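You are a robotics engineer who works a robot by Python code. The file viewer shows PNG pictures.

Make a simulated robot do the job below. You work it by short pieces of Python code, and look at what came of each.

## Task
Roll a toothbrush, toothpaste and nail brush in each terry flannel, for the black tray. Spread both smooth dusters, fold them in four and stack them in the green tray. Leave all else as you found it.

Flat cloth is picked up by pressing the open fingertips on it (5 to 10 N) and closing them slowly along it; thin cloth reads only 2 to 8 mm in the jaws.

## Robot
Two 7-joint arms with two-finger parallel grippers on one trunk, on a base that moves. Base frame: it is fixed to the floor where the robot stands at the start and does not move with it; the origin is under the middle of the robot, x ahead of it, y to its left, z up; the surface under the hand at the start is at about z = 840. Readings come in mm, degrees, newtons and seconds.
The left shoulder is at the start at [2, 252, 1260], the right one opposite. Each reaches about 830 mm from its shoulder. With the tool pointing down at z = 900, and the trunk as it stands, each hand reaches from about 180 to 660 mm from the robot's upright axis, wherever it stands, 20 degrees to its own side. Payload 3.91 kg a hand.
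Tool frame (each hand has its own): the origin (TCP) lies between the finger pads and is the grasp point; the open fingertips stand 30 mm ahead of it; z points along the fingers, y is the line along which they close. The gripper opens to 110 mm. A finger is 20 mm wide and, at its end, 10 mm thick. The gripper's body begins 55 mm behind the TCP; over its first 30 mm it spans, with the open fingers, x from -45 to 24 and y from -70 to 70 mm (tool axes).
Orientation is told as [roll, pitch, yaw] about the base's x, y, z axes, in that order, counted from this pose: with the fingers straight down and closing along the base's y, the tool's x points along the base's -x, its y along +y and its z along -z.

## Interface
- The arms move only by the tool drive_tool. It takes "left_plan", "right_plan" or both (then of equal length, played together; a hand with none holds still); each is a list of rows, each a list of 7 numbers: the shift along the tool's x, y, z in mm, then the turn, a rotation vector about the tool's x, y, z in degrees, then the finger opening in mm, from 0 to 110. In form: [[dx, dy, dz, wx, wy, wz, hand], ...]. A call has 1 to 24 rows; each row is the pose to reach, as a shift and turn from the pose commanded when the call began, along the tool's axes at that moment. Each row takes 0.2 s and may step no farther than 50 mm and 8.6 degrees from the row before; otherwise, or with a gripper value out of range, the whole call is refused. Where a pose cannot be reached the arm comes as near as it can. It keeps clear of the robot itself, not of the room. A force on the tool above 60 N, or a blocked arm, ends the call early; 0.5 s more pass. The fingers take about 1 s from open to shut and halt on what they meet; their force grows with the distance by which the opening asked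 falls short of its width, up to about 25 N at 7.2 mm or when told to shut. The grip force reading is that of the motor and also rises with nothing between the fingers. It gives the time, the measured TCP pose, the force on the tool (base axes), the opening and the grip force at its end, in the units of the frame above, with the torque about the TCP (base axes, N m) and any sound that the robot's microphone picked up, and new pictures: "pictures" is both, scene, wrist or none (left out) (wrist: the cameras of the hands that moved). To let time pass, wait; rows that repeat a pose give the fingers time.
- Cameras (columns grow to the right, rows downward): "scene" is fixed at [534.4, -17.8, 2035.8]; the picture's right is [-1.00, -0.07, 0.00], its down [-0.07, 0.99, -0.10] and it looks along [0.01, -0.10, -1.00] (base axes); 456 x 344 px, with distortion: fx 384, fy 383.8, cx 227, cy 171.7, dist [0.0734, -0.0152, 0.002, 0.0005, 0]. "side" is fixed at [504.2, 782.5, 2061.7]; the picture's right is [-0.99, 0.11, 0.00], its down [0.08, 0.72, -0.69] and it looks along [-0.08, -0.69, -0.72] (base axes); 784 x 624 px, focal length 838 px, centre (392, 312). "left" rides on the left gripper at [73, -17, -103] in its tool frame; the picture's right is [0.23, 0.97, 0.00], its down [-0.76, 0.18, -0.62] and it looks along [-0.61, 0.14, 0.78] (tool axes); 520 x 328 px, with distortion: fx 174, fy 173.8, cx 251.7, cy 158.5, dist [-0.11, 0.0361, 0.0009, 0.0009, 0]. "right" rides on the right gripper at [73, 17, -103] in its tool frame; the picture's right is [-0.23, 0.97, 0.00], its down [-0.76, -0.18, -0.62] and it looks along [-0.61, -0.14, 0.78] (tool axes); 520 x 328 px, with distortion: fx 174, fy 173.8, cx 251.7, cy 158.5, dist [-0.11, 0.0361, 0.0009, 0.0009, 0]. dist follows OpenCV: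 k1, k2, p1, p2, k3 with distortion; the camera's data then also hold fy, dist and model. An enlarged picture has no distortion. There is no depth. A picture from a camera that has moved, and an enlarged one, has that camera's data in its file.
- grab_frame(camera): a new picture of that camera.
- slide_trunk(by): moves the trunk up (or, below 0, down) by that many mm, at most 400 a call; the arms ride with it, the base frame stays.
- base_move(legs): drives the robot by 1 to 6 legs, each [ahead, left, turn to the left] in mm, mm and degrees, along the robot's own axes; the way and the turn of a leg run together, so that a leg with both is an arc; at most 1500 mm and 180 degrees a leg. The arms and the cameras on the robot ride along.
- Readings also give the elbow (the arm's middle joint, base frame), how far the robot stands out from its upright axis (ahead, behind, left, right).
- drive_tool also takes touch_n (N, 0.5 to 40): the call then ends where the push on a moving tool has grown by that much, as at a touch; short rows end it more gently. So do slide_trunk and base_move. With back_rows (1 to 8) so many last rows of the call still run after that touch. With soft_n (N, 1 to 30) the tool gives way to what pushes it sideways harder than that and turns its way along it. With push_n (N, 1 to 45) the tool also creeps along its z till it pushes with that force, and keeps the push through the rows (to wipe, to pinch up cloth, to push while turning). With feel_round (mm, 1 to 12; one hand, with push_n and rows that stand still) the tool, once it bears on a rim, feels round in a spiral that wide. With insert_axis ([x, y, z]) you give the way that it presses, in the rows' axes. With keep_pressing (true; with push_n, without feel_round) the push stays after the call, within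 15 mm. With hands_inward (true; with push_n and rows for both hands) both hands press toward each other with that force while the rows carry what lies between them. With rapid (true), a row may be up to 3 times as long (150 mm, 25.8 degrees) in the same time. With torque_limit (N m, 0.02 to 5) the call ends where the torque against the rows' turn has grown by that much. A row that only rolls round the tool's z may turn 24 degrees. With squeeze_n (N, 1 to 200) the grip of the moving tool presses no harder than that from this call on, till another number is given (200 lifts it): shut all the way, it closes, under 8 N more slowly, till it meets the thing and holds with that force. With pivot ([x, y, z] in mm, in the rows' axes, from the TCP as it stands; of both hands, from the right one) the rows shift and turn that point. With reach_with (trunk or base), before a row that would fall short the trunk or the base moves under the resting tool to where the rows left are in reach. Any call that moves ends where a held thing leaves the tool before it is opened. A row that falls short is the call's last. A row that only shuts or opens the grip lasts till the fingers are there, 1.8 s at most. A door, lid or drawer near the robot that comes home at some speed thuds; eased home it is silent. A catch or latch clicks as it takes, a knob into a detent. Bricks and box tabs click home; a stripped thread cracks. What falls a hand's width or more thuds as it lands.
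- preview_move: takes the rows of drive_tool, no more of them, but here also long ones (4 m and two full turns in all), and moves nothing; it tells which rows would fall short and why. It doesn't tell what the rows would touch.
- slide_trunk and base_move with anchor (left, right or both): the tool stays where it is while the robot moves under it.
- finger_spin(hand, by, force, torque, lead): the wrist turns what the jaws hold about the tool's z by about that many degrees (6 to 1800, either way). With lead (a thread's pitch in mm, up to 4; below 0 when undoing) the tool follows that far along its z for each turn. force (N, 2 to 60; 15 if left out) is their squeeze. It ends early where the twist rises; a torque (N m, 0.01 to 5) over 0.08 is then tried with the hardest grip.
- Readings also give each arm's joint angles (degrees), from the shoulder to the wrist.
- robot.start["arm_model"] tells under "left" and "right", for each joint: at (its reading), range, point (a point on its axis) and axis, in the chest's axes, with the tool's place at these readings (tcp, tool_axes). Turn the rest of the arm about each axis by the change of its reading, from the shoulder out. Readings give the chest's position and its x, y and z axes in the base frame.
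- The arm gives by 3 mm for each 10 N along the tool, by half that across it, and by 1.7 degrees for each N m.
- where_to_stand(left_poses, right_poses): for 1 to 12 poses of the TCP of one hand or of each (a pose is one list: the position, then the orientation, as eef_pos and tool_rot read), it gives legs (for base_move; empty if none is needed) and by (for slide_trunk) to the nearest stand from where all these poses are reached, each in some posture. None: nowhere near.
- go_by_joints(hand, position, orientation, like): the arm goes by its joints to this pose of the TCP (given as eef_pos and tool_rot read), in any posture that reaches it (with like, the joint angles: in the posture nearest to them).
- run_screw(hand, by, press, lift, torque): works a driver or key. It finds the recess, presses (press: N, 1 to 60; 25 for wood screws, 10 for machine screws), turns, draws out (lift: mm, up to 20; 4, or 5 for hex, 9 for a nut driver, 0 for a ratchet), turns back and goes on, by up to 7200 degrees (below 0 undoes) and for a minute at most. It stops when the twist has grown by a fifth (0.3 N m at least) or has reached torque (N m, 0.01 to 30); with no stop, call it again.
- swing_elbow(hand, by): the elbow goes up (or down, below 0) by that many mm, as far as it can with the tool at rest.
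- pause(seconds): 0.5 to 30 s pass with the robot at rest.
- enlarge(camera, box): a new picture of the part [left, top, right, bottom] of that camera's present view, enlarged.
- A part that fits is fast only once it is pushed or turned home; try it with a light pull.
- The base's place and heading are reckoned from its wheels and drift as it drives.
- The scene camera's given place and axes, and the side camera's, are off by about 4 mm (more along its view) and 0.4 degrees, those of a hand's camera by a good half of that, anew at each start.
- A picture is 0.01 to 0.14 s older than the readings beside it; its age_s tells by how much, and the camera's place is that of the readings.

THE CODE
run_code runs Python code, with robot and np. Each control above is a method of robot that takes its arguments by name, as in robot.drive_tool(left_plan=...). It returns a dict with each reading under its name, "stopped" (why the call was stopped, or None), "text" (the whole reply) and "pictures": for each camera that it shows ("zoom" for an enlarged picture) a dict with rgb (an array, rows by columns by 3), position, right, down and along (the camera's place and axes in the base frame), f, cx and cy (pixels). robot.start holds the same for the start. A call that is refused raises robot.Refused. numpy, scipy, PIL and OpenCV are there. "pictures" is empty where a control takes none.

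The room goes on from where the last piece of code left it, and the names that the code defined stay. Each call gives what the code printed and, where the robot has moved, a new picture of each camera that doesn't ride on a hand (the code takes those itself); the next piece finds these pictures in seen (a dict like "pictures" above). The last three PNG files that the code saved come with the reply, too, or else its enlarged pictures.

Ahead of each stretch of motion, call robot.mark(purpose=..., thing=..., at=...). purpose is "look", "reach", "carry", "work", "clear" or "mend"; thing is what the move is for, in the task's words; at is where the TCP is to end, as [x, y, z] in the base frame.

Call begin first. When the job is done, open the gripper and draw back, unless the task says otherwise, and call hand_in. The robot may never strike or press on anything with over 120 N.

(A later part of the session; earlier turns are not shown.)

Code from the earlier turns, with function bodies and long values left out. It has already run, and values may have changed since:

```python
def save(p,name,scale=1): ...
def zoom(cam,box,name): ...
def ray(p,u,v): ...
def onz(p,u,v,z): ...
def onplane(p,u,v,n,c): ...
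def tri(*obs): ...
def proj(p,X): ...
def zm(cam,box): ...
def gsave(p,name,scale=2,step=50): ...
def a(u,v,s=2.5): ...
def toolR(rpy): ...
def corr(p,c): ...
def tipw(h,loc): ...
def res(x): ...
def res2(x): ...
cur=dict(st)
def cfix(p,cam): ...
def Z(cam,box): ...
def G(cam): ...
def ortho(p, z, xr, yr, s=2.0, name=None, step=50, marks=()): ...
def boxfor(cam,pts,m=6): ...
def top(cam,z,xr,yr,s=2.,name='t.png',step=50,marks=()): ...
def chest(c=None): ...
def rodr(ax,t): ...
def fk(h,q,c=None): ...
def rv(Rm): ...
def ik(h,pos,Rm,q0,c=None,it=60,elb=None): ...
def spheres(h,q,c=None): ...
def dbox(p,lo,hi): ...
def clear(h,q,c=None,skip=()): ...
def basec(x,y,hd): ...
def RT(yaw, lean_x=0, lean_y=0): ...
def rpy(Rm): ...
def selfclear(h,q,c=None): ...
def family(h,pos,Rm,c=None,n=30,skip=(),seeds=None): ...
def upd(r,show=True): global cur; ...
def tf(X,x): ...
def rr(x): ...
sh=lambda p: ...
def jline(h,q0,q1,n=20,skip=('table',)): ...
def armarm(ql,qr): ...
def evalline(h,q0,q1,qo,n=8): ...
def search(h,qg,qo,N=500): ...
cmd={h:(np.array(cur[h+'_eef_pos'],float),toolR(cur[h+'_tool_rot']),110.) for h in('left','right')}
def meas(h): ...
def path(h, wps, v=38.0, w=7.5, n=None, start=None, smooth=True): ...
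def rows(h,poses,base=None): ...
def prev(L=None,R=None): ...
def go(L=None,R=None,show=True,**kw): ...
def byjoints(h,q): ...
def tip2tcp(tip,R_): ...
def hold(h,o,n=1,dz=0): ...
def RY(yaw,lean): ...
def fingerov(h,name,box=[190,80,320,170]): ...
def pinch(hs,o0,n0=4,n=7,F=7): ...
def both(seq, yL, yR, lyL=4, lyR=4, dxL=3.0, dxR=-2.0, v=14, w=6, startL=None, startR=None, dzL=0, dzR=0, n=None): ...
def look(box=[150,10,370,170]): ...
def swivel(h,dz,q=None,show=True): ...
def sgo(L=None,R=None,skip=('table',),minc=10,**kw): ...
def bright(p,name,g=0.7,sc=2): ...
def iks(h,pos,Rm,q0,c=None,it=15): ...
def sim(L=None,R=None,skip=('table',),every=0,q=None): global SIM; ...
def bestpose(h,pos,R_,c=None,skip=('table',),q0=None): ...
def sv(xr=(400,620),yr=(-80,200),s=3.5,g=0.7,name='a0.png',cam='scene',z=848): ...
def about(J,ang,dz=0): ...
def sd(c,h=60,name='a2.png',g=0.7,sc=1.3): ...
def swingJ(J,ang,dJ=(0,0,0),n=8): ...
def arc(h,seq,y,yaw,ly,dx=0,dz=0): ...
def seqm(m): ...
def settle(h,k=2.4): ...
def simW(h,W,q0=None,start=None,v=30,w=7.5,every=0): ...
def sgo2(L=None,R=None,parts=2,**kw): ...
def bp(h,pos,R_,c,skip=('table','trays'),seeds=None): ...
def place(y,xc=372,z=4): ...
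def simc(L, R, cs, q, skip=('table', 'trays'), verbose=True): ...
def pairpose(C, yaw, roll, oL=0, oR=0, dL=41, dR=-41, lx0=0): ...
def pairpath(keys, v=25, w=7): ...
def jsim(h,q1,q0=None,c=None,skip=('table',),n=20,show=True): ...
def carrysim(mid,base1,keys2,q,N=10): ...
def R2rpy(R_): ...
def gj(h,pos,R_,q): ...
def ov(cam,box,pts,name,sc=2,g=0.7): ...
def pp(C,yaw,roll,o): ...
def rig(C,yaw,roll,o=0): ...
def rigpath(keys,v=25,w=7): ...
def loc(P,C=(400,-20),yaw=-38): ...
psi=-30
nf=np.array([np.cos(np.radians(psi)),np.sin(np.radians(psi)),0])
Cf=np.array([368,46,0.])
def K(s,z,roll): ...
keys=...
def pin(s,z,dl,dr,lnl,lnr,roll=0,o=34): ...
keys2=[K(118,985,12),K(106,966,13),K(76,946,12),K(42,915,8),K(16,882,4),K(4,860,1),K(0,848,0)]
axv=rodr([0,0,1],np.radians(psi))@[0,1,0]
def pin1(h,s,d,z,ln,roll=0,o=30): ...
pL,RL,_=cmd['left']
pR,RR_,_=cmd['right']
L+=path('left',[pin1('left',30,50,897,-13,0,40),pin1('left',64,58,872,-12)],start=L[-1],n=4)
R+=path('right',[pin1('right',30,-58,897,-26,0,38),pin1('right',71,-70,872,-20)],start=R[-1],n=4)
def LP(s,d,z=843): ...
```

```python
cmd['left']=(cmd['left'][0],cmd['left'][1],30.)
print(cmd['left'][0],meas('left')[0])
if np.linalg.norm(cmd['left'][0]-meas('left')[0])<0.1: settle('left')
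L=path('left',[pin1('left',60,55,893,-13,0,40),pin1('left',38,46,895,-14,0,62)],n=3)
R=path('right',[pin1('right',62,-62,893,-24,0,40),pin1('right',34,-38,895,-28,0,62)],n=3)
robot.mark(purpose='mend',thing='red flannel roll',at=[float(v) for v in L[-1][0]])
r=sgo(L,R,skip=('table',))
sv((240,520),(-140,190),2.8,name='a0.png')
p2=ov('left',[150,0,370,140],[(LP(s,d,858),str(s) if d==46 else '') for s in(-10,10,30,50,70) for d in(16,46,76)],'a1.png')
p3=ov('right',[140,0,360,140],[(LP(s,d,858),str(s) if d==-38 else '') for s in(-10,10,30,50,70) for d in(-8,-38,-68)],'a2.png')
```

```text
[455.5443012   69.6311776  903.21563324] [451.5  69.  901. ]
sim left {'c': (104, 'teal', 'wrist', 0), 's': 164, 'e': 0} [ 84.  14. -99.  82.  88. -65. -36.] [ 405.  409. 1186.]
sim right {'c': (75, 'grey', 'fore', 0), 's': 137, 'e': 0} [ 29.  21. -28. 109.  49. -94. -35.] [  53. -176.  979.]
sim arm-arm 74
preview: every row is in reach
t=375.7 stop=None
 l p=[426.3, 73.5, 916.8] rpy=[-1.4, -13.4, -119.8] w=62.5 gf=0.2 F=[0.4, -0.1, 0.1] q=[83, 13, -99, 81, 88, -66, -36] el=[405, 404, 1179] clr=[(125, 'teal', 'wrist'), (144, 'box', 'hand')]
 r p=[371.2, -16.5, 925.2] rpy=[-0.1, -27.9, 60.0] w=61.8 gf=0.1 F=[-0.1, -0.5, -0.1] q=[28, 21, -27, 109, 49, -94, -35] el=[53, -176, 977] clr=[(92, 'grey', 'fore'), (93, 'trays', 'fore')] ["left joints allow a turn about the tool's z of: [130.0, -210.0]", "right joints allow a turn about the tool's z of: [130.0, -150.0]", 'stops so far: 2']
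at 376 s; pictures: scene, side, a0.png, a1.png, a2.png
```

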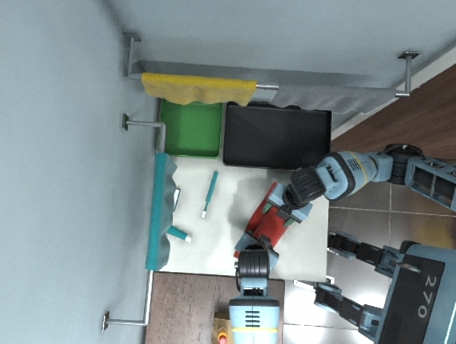

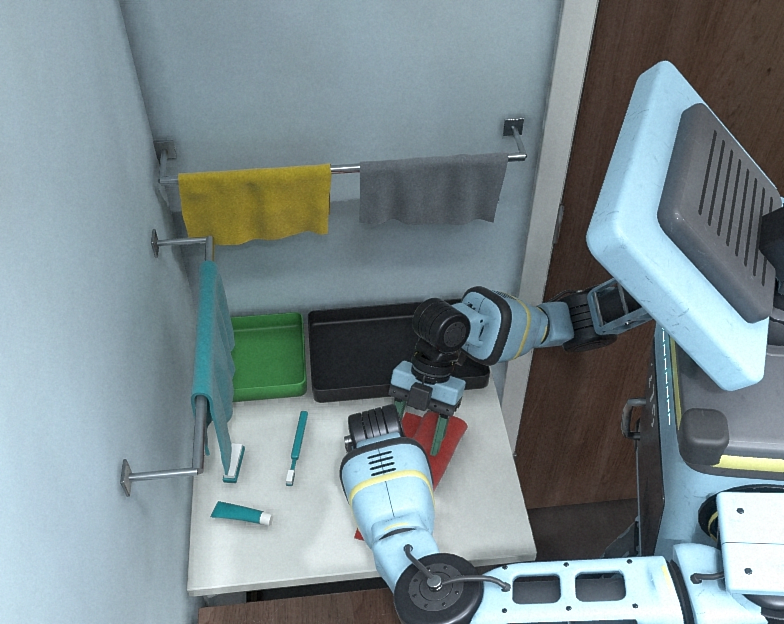

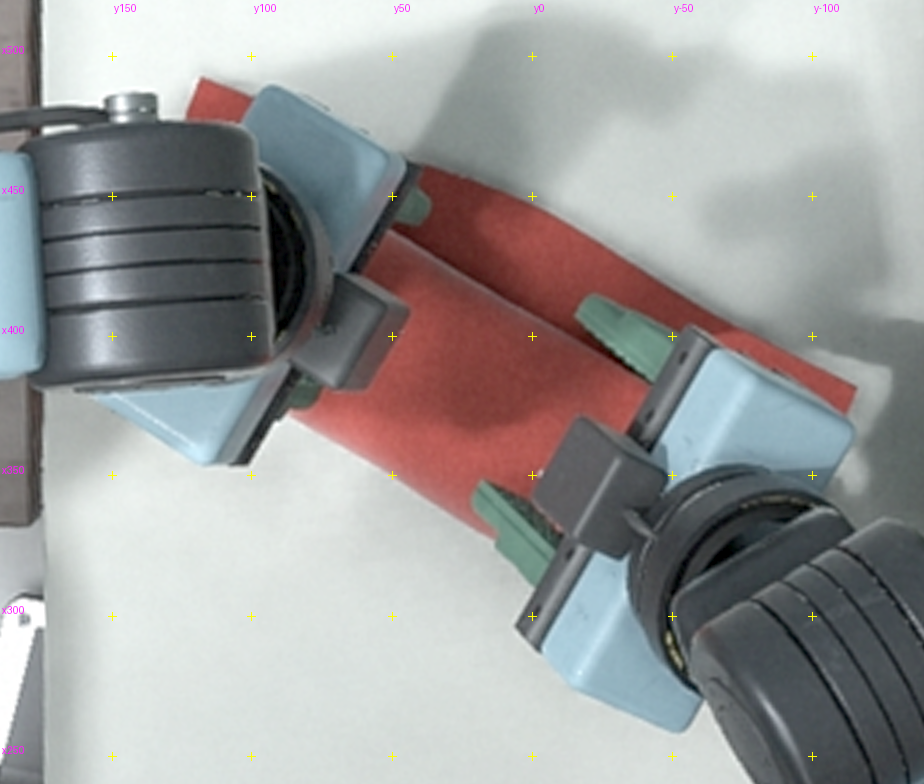

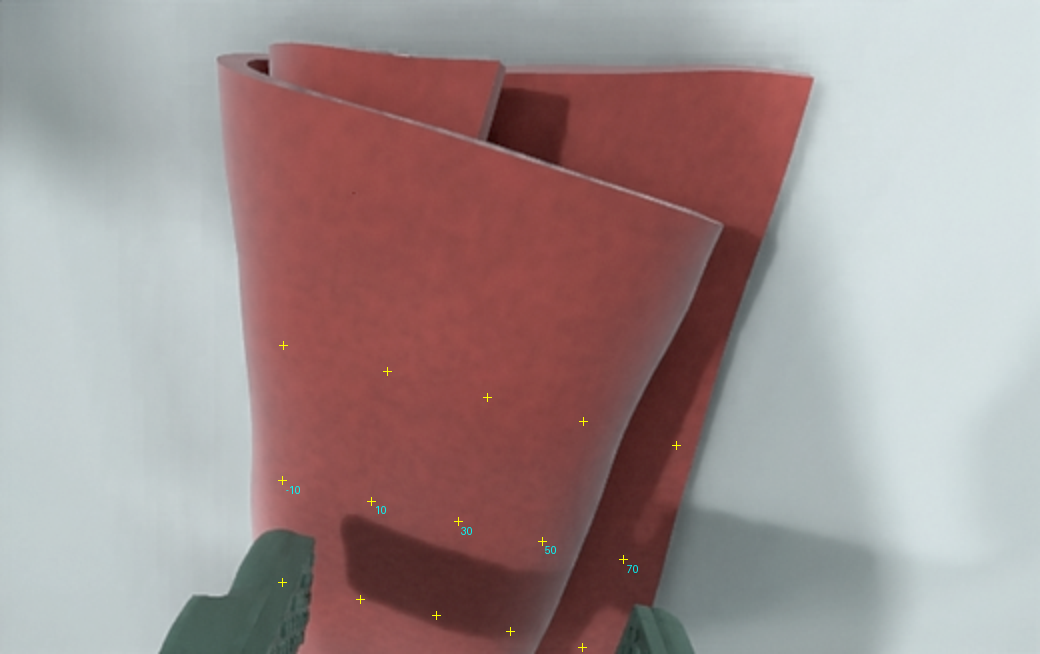

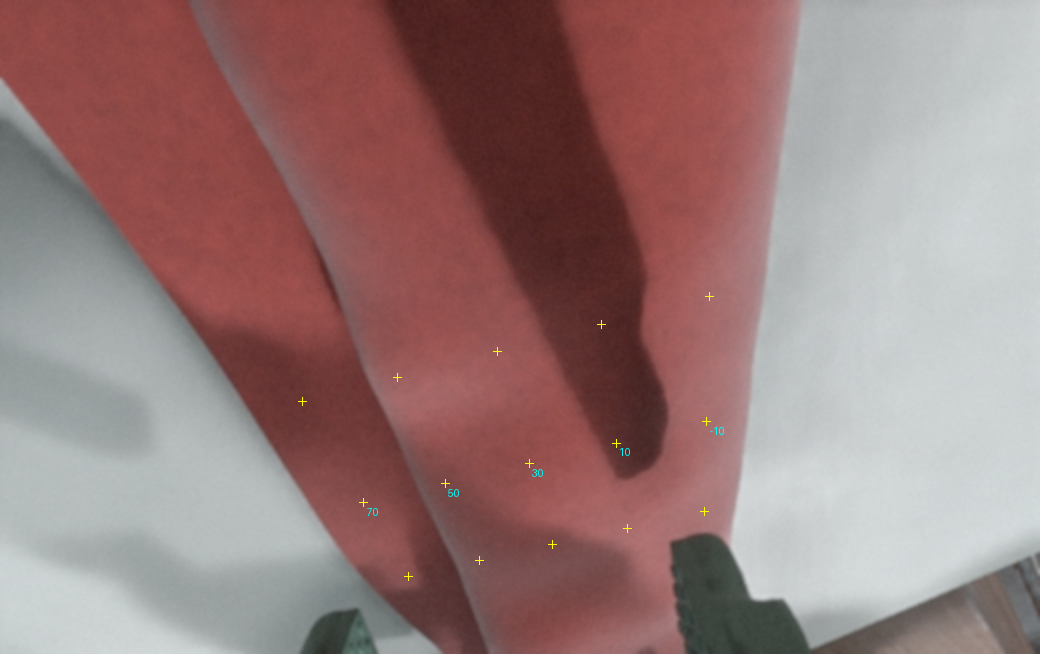

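```python
for h in cmd: cmd[h]=meas(h)+(62.,)
print({h:(cur[h+'_eef_pos'],cur[h+'_contact_force']) for h in cmd},cur['time'])
gl=pin1('left',34,41,843.5,-14,0,0); gr=pin1('right',31,-41,843.5,-30,0,0)
G0={'left':gl[:2],'right':gr[:2]}; C0=LP(32.5,0,858.); Y0=psi
def carry2(mid,base1,keys2,N=10):
    q={h:np.array(cur[h+'_joint angles']) for h in cmd}
    PL,PR=rigpath([(C0-[0,0,12],psi,0),(C0+[0,0,30],psi,0),mid])
    print('lift'); q1=simc(PL,PR,None,q)
    b0=np.array([14.2,206.3,-16.]); cs=[basec(*(b0+(np.array(base1)-b0)*t)) for t in np.linspace(0,1,N+1)[1:]]
    print('base'); q2=simc([PL[-1]]*N,[PR[-1]]*N,cs,q1)
    PL2,PR2=rigpath([mid]+keys2)
    print('place'); q3=simc(PL2,PR2,cs[-1],q2); return q3
for ln,b in((30,(25,150,-48)),(34,(25,140,-50))):
    k2=[([385,-150,955],-80,20),([372,-275,950],-90,ln),([372,-240,905],-90,20),([372,-205,862],-90,4),([372,-205,855],-90,0)]
    q3=carry2(([405,-25,950],-42,10),b,k2)
```

```text
{'left': ([426.3, 73.5, 916.8], [0.4, -0.1, 0.1]), 'right': ([371.2, -16.5, 925.2], [-0.1, -0.5, -0.1])} 375.7
lift
   left {'c': (132, 'box', 'hand', 0), 's': 155, 'e': 0} [ 88.   7. -96.  78.  86. -65. -46.] [ 404.  370. 1208.]
   right {'c': (57, 'grey', 'fore', 5), 's': 136, 'e': 0} [ 26.  26. -21. 122.  43. -94. -27.] [  28. -199.  982.]
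   arm-arm 76
base
   left {'c': (92, 'teal', 'fore', 9), 's': 168, 'e': 0} [  90.   58. -101.  124.   71.  -62.  -16.] [ 543.  351. 1229.]
   right {'c': (59, 'grey', 'fore', 0), 's': 71, 'e': 0} [ 43.  -3. -48.  97.  39. -91. -37.] [   5. -150. 1003.]
   arm-arm 76
place
   left {'c': (13, 'yellow', 'wrist', 11), 's': 150, 'e': 0} [ 81.   6. -99.  45. 101. -73. -96.] [ 431.   84. 1166.]
   right {'c': (17, 'grey', 'wrist', 11), 's': 72, 'e': 0} [ 30.   6. -35.  95.  24. -81.  -9.] [ -70. -144.  965.]
   arm-arm 76
lift
   left {'c': (132, 'box', 'hand', 0), 's': 155, 'e': 0} [ 88.   7. -96.  78.  86. -65. -46.] [ 404.  370. 1208.]
   right {'c': (57, 'grey', 'fore', 5), 's': 136, 'e': 0} [ 26.  26. -21. 122.  43. -94. -27.] [  28. -199.  982.]
   arm-arm 76
base
   left {'c': (91, 'teal', 'fore', 9), 's': 169, 'e': 0} [  89.   63. -101.  127.   70.  -62.  -15.] [ 547.  349. 1231.]
   right {'c': (59, 'grey', 'fore', 0), 's': 65, 'e': 0} [ 43.  -5. -49.  96.  39. -91. -37.] [   4. -150. 1004.]
   arm-arm 76
place
   left {'c': (20, 'yellow', 'wrist', 15), 's': 165, 'e': 0} [  82.   12. -100.   54.  101.  -71.  -91.] [ 455.   84. 1170.]
   right {'c': (29, 'grey', 'wrist', 11), 's': 66, 'e': 0} [ 31.   4. -37.  94.  23. -81.  -9.] [ -71. -146.  965.]
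   arm-arm 76
at 376 s; pictures: none, as the robot has not moved
```

```python
L=[pin1('left',s,41,z,-14,0,o) for s,z,o in((27,885,84),(21,870,88),(20.5,854,88),(20.5,844,88))]
R=[pin1('right',s,-41,z,-30,0,o) for s,z,o in((24,886,84),(18,870,88),(17.5,854,88),(17.5,843,88))]
robot.mark(purpose='reach',thing='red flannel roll',at=[float(v) for v in L[-1][0]])
r=sgo(L,R,skip=('table','trays'))
p2=ov('left',[140,20,380,170],[],'a1.png'); p3=ov('right',[130,20,370,170],[],'a2.png')
```

```text
sim left {'c': (115, 'box', 'hand', 3), 's': 165, 'e': 0.1} [  80.   13. -101.   82.   83.  -61.  -34.] [ 399.  408. 1157.]
sim right {'c': (96, 'grey', 'fore', 0), 's': 134, 'e': 0.2} [ 22.  22. -28. 107.  47. -86. -40.] [  18. -170.  964.]
sim arm-arm 76
preview: every row is in reach
t=376.9 stop=None
 l p=[409.5, 77.1, 875.6] rpy=[0.1, -14.0, -120.2] w=88.5 gf=0.0 F=[0.3, -0.1, 0.7] q=[80, 13, -102, 82, 83, -61, -34] el=[399, 407, 1159] clr=[(117, 'box', 'hand'), (145, 'teal', 'wrist')]
 r p=[355.2, -10.4, 874.2] rpy=[-0.4, -29.9, 60.7] w=87.8 gf=0.1 F=[-0.1, 0.3, 3.3] q=[22, 22, -28, 107, 47, -86, -40] el=[19, -171, 965] clr=[(48, 'trays', 'hand'), (117, 'frame', 'up')] ["left joints allow a turn about the tool's z of: [130.0, -210.0]", "right joints allow a turn about the tool's z of: [120.0, -150.0]", 'stops so far: 2']
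at 377 s; pictures: scene, side, a1.png, a2.png
```

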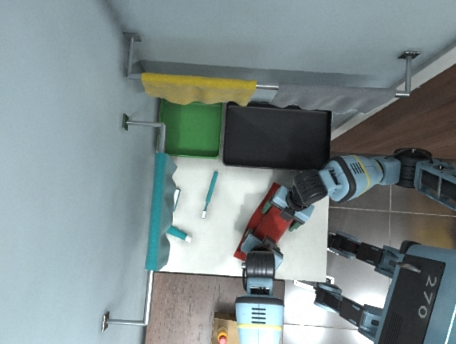

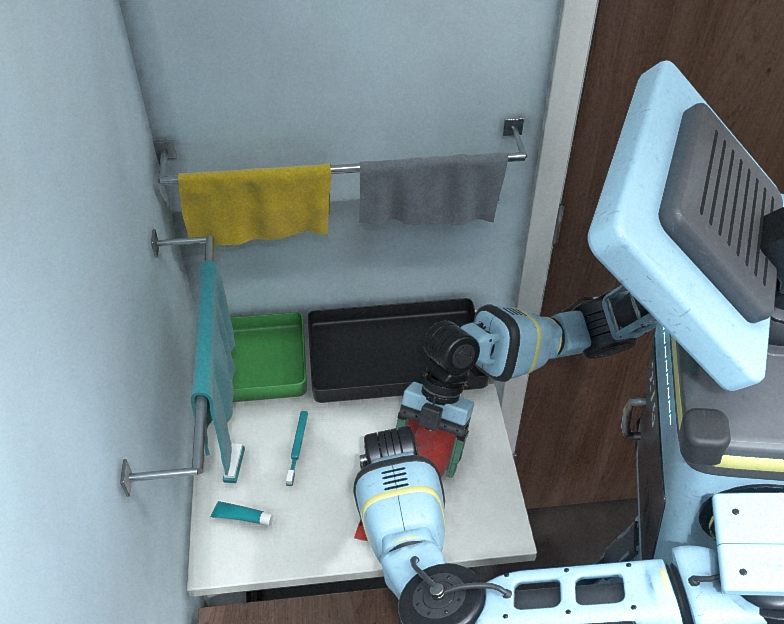

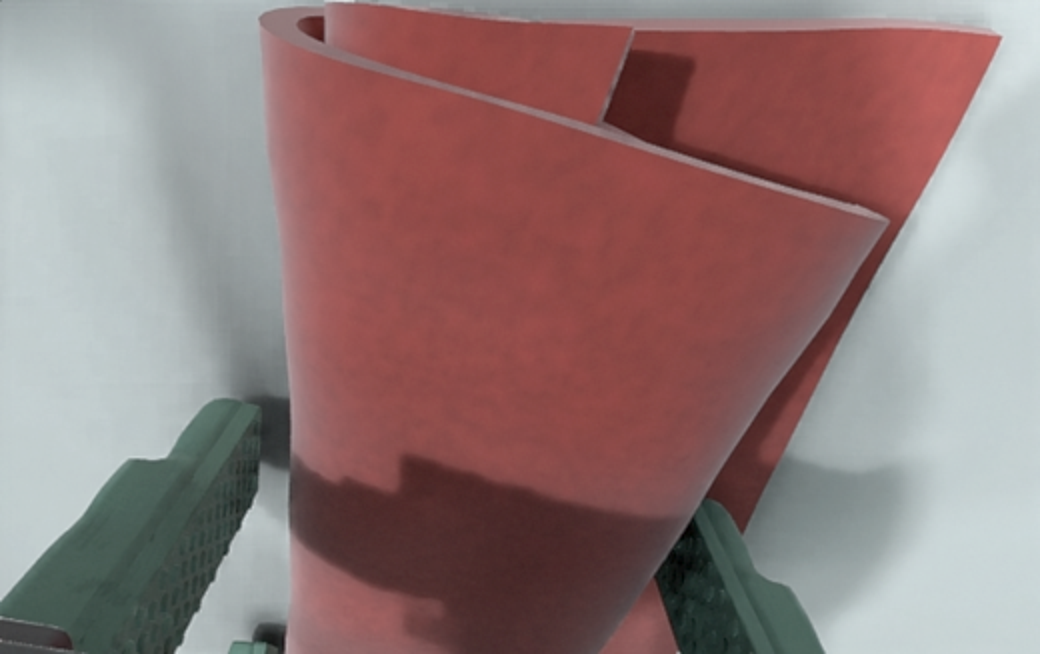

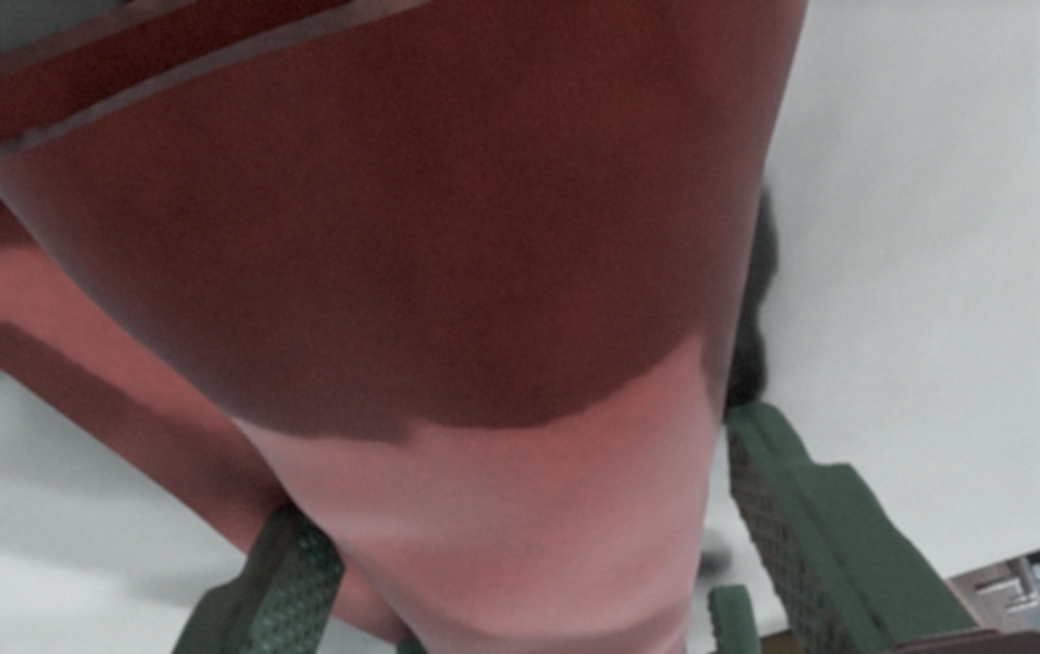

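```python
L=[pin1('left',s,41,843,-14,0,o) for s,o in((23,78),(26,68),(29,58),(32,48),(34,30),(34,0),(34,0))]
R=[pin1('right',s,-41,843,-30,0,o) for s,o in((20,78),(23,68),(26,58),(29,48),(32,30),(32,0),(32,0))]
r=go(L,R,squeeze_n=11)
sv((260,520),(-140,170),2.8,name='a0.png')
p2=ov('left',[140,0,380,150],[],'a1.png'); p3=ov('right',[130,0,370,150],[],'a2.png')
```

```text
t=381.0 stop=None
 l p=[421.2, 71.0, 874.8] rpy=[0.2, -14.0, -120.1] w=36.2 gf=8.8 F=[0.1, -1.0, 1.6] q=[79, 12, -101, 78, 84, -61, -37] el=[397, 400, 1157] clr=[(121, 'box', 'hand'), (133, 'teal', 'wrist')]
 r p=[368.2, -17.7, 874.2] rpy=[-0.4, -30.2, 60.4] w=30.0 gf=9.2 F=[1.1, 0.5, 4.8] q=[24, 22, -28, 104, 48, -85, -41] el=[28, -172, 968] clr=[(43, 'trays', 'hand'), (113, 'frame', 'up')] ["left joints allow a turn about the tool's z of: [130.0, -210.0]", "right joints allow a turn about the tool's z of: [120.0, -150.0]", 'stops so far: 2']
at 381 s; pictures: scene, side, a0.png, a1.png, a2.png
```

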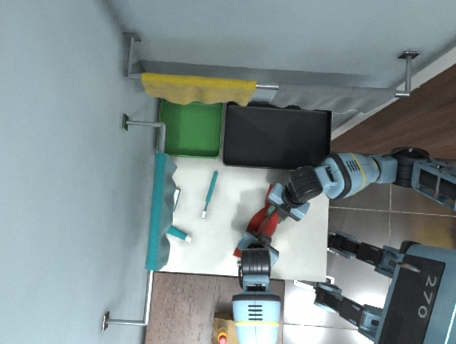

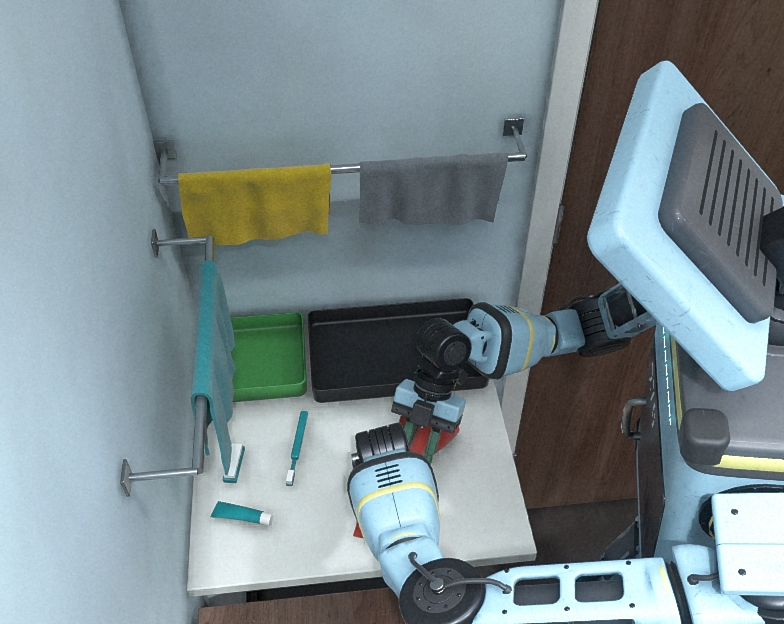

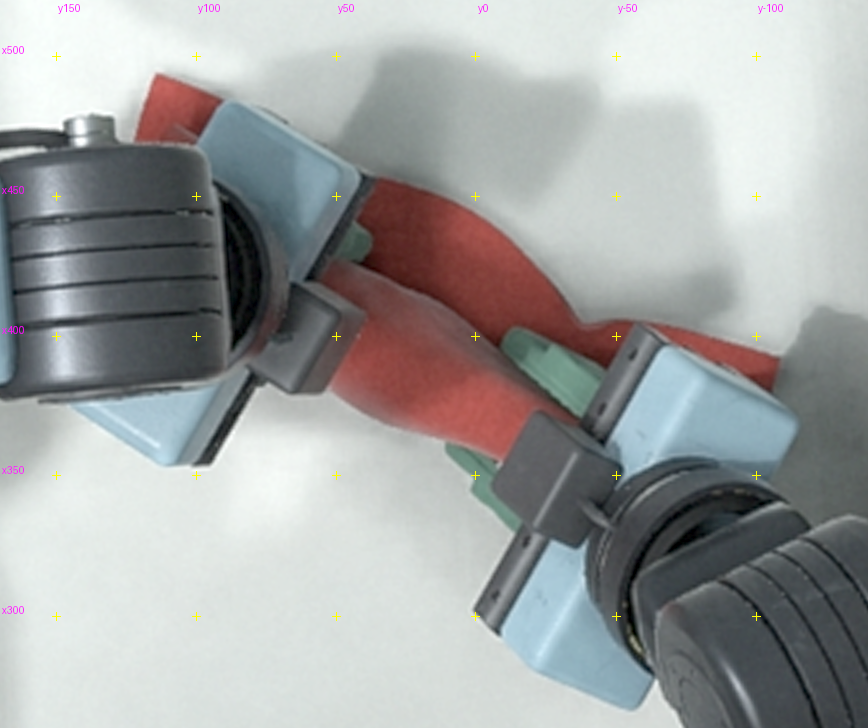

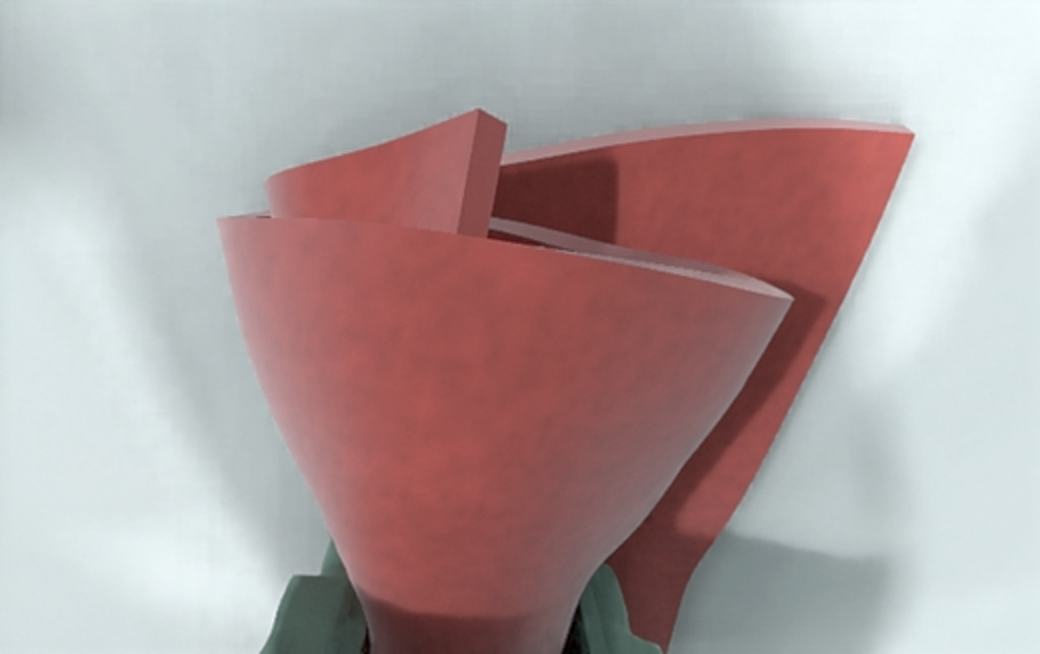

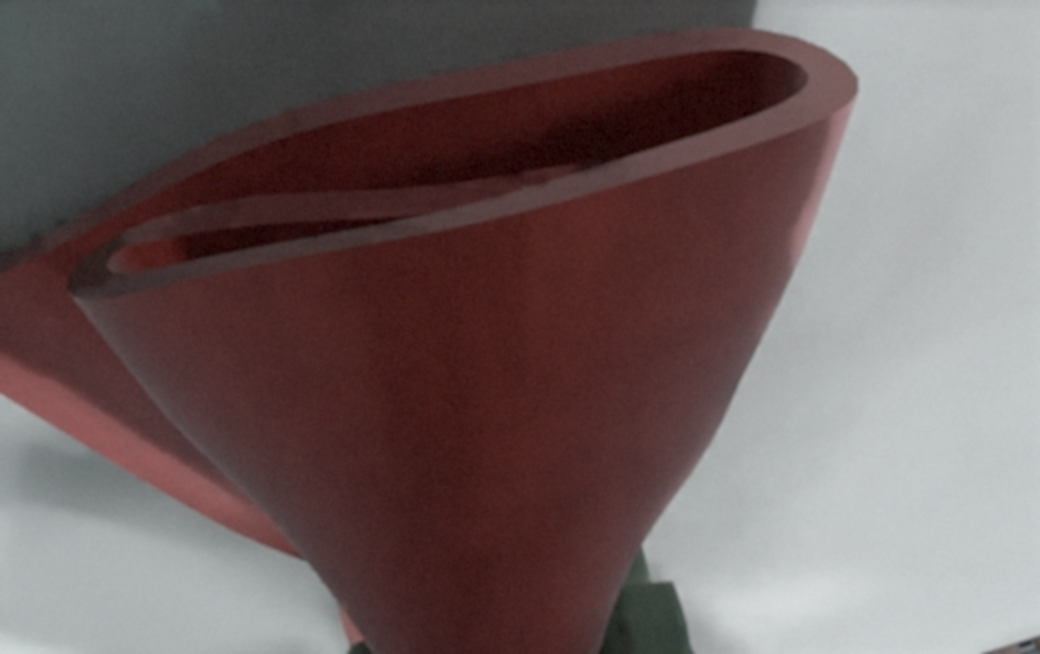

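```python
G0={h:(cmd[h][0].copy(),cmd[h][1].copy()) for h in cmd}; C0=LP(33,0,858.); Y0=psi
c0=C0-[0,0,12]
L,R=rigpath([(c0,psi,0),(c0+[0,0,10],psi,0),(c0+[2,-4,32],psi-1,1),([402,0,912],-37,5),([405,-25,935],-42,8)],v=17,w=5)
robot.mark(purpose='carry',thing='red flannel roll',at=[375,-205,880])
r=sgo(L,R,skip=('table','trays'))
p1=ov('scene',[210,150,330,260],[],'a0.png',sc=2.2)
p2=ov('left',[140,0,380,150],[],'a1.png'); p3=ov('right',[130,0,370,150],[],'a2.png')
```

```text
sim left {'c': (126, 'box', 'hand', 0), 's': 152, 'e': 0.2} [ 87.   6. -96.  75.  87. -65. -48.] [ 400.  363. 1201.]
sim right {'c': (61, 'grey', 'fore', 8), 's': 136, 'e': 0.2} [ 25.  26. -21. 119.  43. -92. -27.] [  23. -198.  980.]
sim arm-arm 76
preview: every row is in reach
t=383.2 stop=None
 l p=[436.1, 11.5, 963.9] rpy=[8.2, -13.8, -133.9] w=28.8 gf=9.2 F=[-0.2, 0.0, -0.4] q=[87, 6, -96, 75, 87, -65, -48] el=[401, 363, 1201] clr=[(130, 'teal', 'wrist'), (156, 'brail', 'wrist')]
 r p=[365.7, -64.4, 962.0] rpy=[-9.4, -29.5, 52.9] w=29.0 gf=9.6 F=[0.3, 0.7, -0.3] q=[25, 26, -21, 119, 43, -93, -28] el=[25, -196, 979] clr=[(61, 'grey', 'fore'), (90, 'frame', 'up')] ["left joints allow a turn about the tool's z of: [120.0, -220.0]", "right joints allow a turn about the tool's z of: [110.0, -170.0]", 'stops so far: 2']
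at 384 s; pictures: scene, side, a0.png, a1.png, a2.png
```

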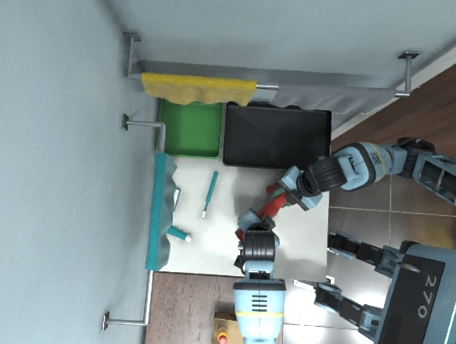

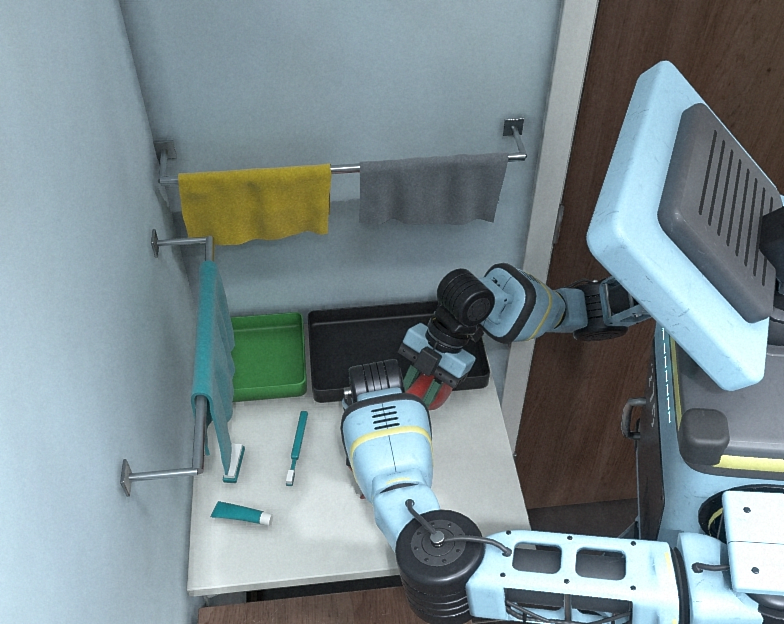

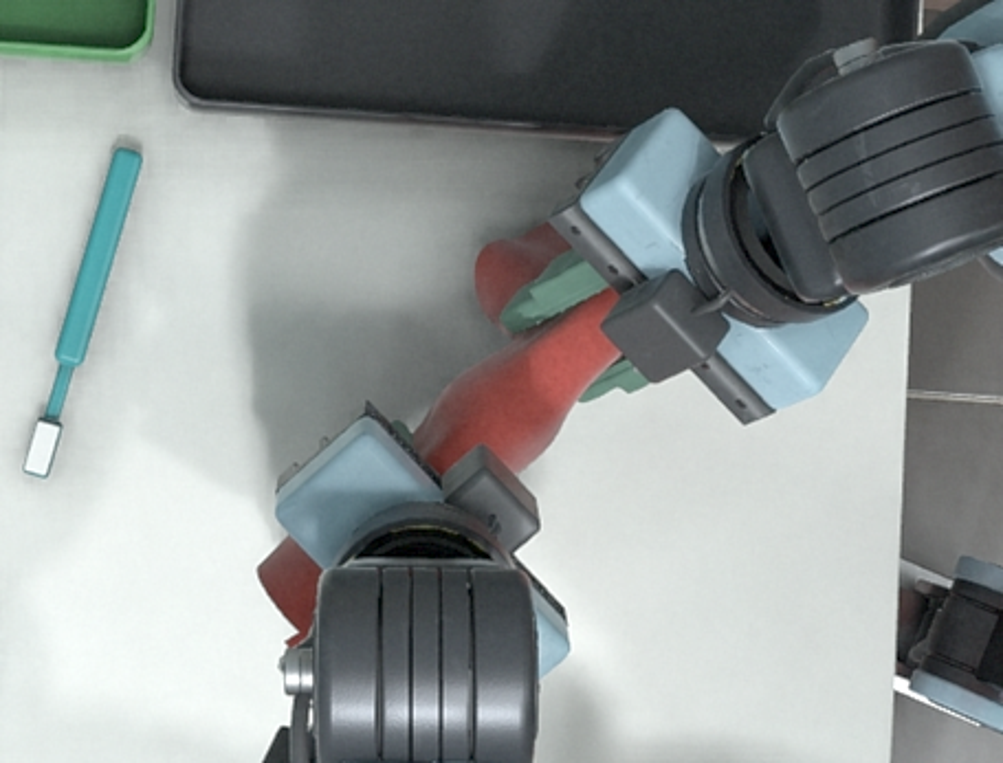

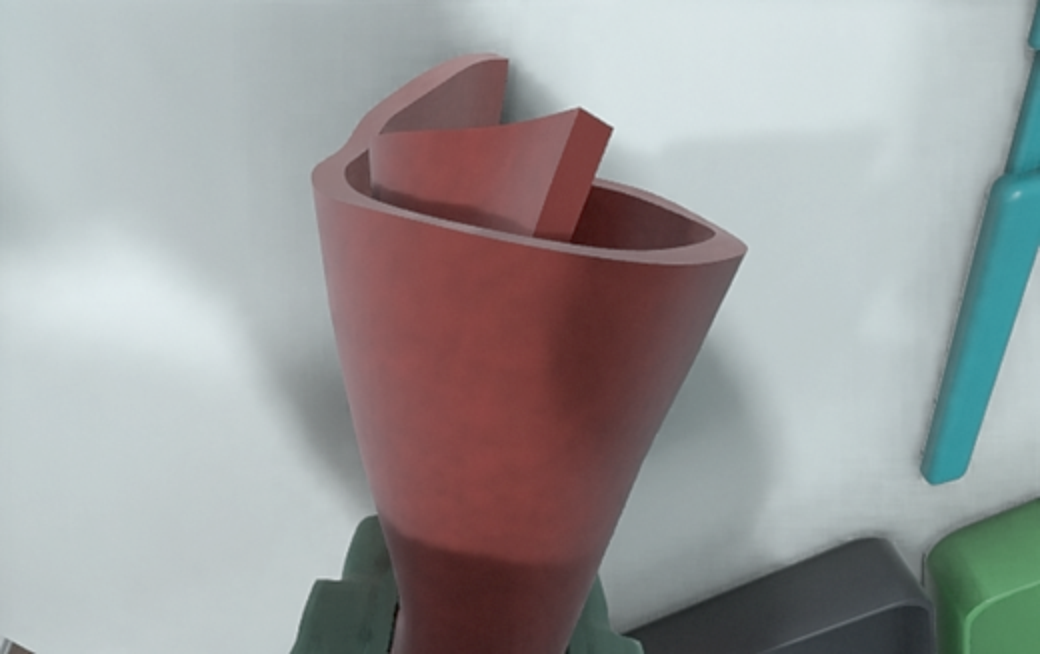

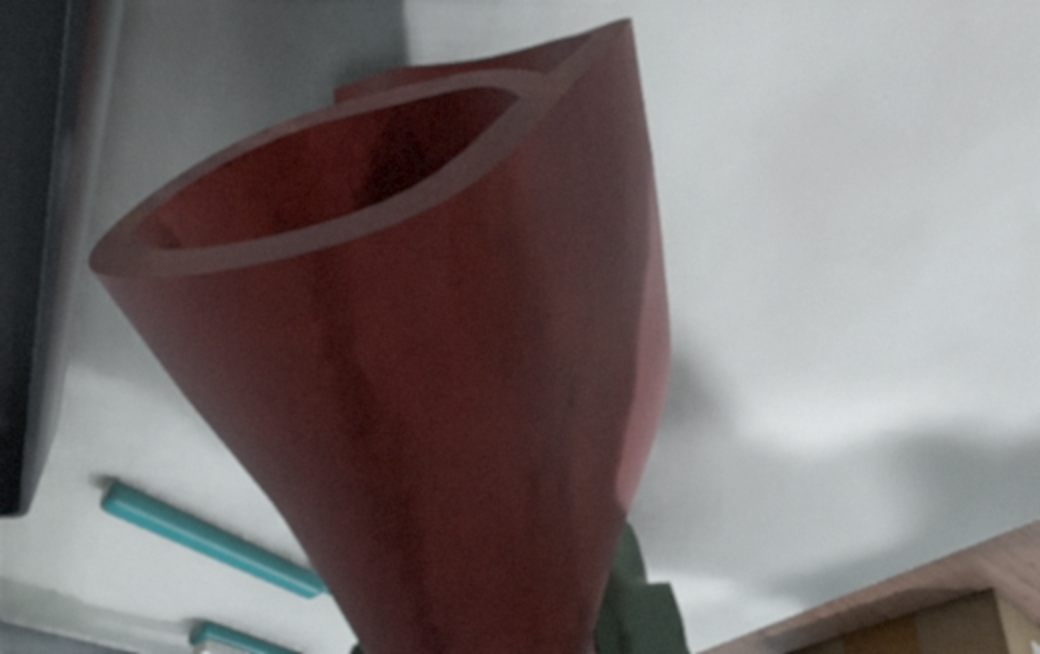

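```python
def leg(x,y,hd):
    x0,y0,h0=cur['robot x, y, heading']; th=np.radians(hd-h0)
    d=rodr([0,0,1],np.radians(-h0))@[x-x0,y-y0,0]; v=rodr([0,0,1],-th/2)@d/np.sinc(th/2/np.pi)
    return [float(v[0]),float(v[1]),float(hd-h0)]
b0=np.array(cur['robot x, y, heading']); b1=np.array([25,145,-49.]); cs=[basec(*(b0+(b1-b0)*t)) for t in np.linspace(0,1,11)[1:]]
q=simc([cmd['left']]*10,[cmd['right']]*10,cs,{h:np.array(cur[h+'_joint angles']) for h in cmd})
print(leg(*b1))
r=robot.base_move(legs=[leg(*b1)],anchor='both'); upd(r); print(cur['robot x, y, heading'],cur['chest position'])
for h in cmd: print(h,(meas(h)[0]-cmd[h][0]).round(1))
```

```text
left {'c': (87, 'teal', 'fore', 9), 's': 165, 'e': 0} [  88.   60. -102.  123.   72.  -61.  -17.] [ 545.  345. 1225.]
   right {'c': (63, 'grey', 'fore', 0), 's': 65, 'e': 0} [ 42.  -4. -48.  94.  40. -91. -39.] [   3. -146. 1001.]
   arm-arm 76
[42.57743410802006, -46.45212558360725, -33.0]
t=389.3 stop=None
 l p=[436.6, 10.6, 962.5] rpy=[8.3, -14.2, -134.2] w=28.8 gf=9.9 F=[-0.7, -1.4, 0.3] q=[88, 60, -102, 123, 72, -60, -17] el=[547, 345, 1225] clr=[(87, 'teal', 'fore'), (96, 'brail', 'fore')]
 r p=[365.6, -64.1, 961.1] rpy=[-9.4, -29.4, 52.5] w=29.0 gf=9.0 F=[0.5, 0.2, -0.3] q=[42, -4, -49, 94, 40, -90, -38] el=[3, -146, 1002] clr=[(75, 'grey', 'fore'), (116, 'trays', 'hand')] ['stops so far: 2']
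[24.1, 144.9, -49.3] [12.2, 161.1, 1262.9]
left [ 0.3 -1.1 -0.8]
right [ 0.4  0.4 -1.1]
at 389 s; pictures: scene, side
```

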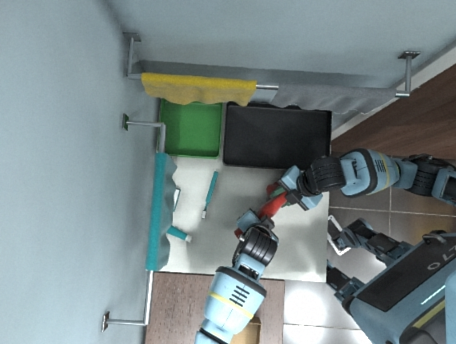

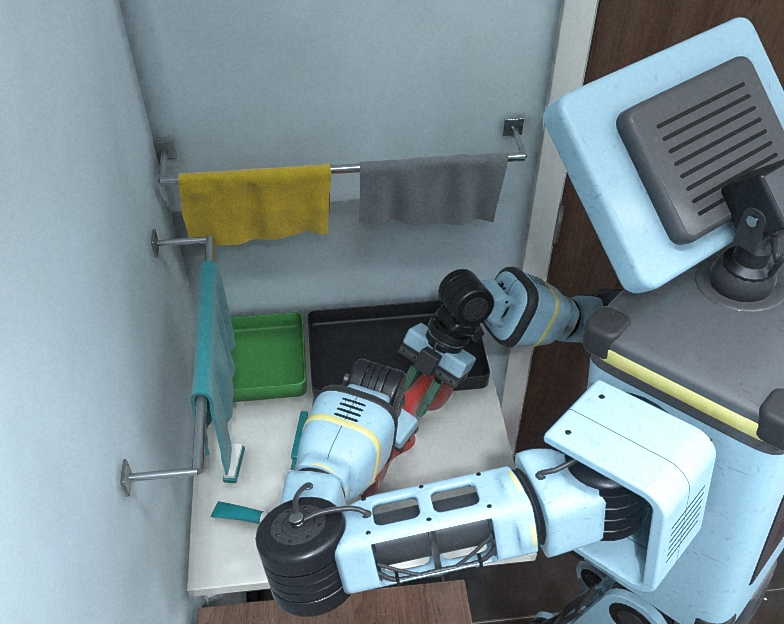

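```python
for h in cmd: cmd[h]=meas(h)+(0.,)
keys=[([405,-25,935],-42,8),([398,-85,958],-64,15),([388,-160,962],-84,22),([384,-215,955],-90,27),([384,-262,942],-90,30)]
L,R=rigpath(keys,v=26,w=6); print(len(L))
r=sgo(L,R,skip=('table',))
p1=ov('scene',[215,90,340,200],[],'a0.png',sc=2.2)
p2=ov('left',[120,0,380,160],[],'a1.png'); p3=ov('right',[130,0,390,160],[],'a2.png')
```

```text
13
sim left {'c': (25, 'yellow', 'wrist', 12), 's': 189, 'e': 0} [ 84.  22. -93.  71.  94. -48. -91.] [ 494.  139. 1190.]
sim right {'c': (32, 'grey', 'wrist', 12), 's': 66, 'e': 0} [ 39.   7. -46. 101.   3. -86.  -9.] [ -52. -182.  992.]
sim arm-arm 76
preview: every row is in reach
t=392.9 stop=None
 l p=[432.7, -254.8, 971.0] rpy=[30.7, -11.7, 172.9] w=28.8 gf=9.4 F=[0.0, -0.2, -0.5] q=[84, 22, -92, 71, 94, -49, -91] el=[494, 140, 1191] clr=[(25, 'yellow', 'wrist'), (37, 'grey', 'wrist')]
 r p=[328.7, -253.6, 969.4] rpy=[-34.0, -25.6, 16.3] w=27.8 gf=9.5 F=[0.4, -0.1, -0.7] q=[40, 7, -46, 101, 3, -86, -9] el=[-51, -183, 994] clr=[(31, 'grey', 'wrist'), (77, 'rwall', 'hand')] ["left joints allow a turn about the tool's z of: [80.0, -290.0]", "right joints allow a turn about the tool's z of: [60.0, -250.0]", 'stops so far: 2']
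at 393 s; pictures: scene, side, a0.png, a1.png, a2.png
```

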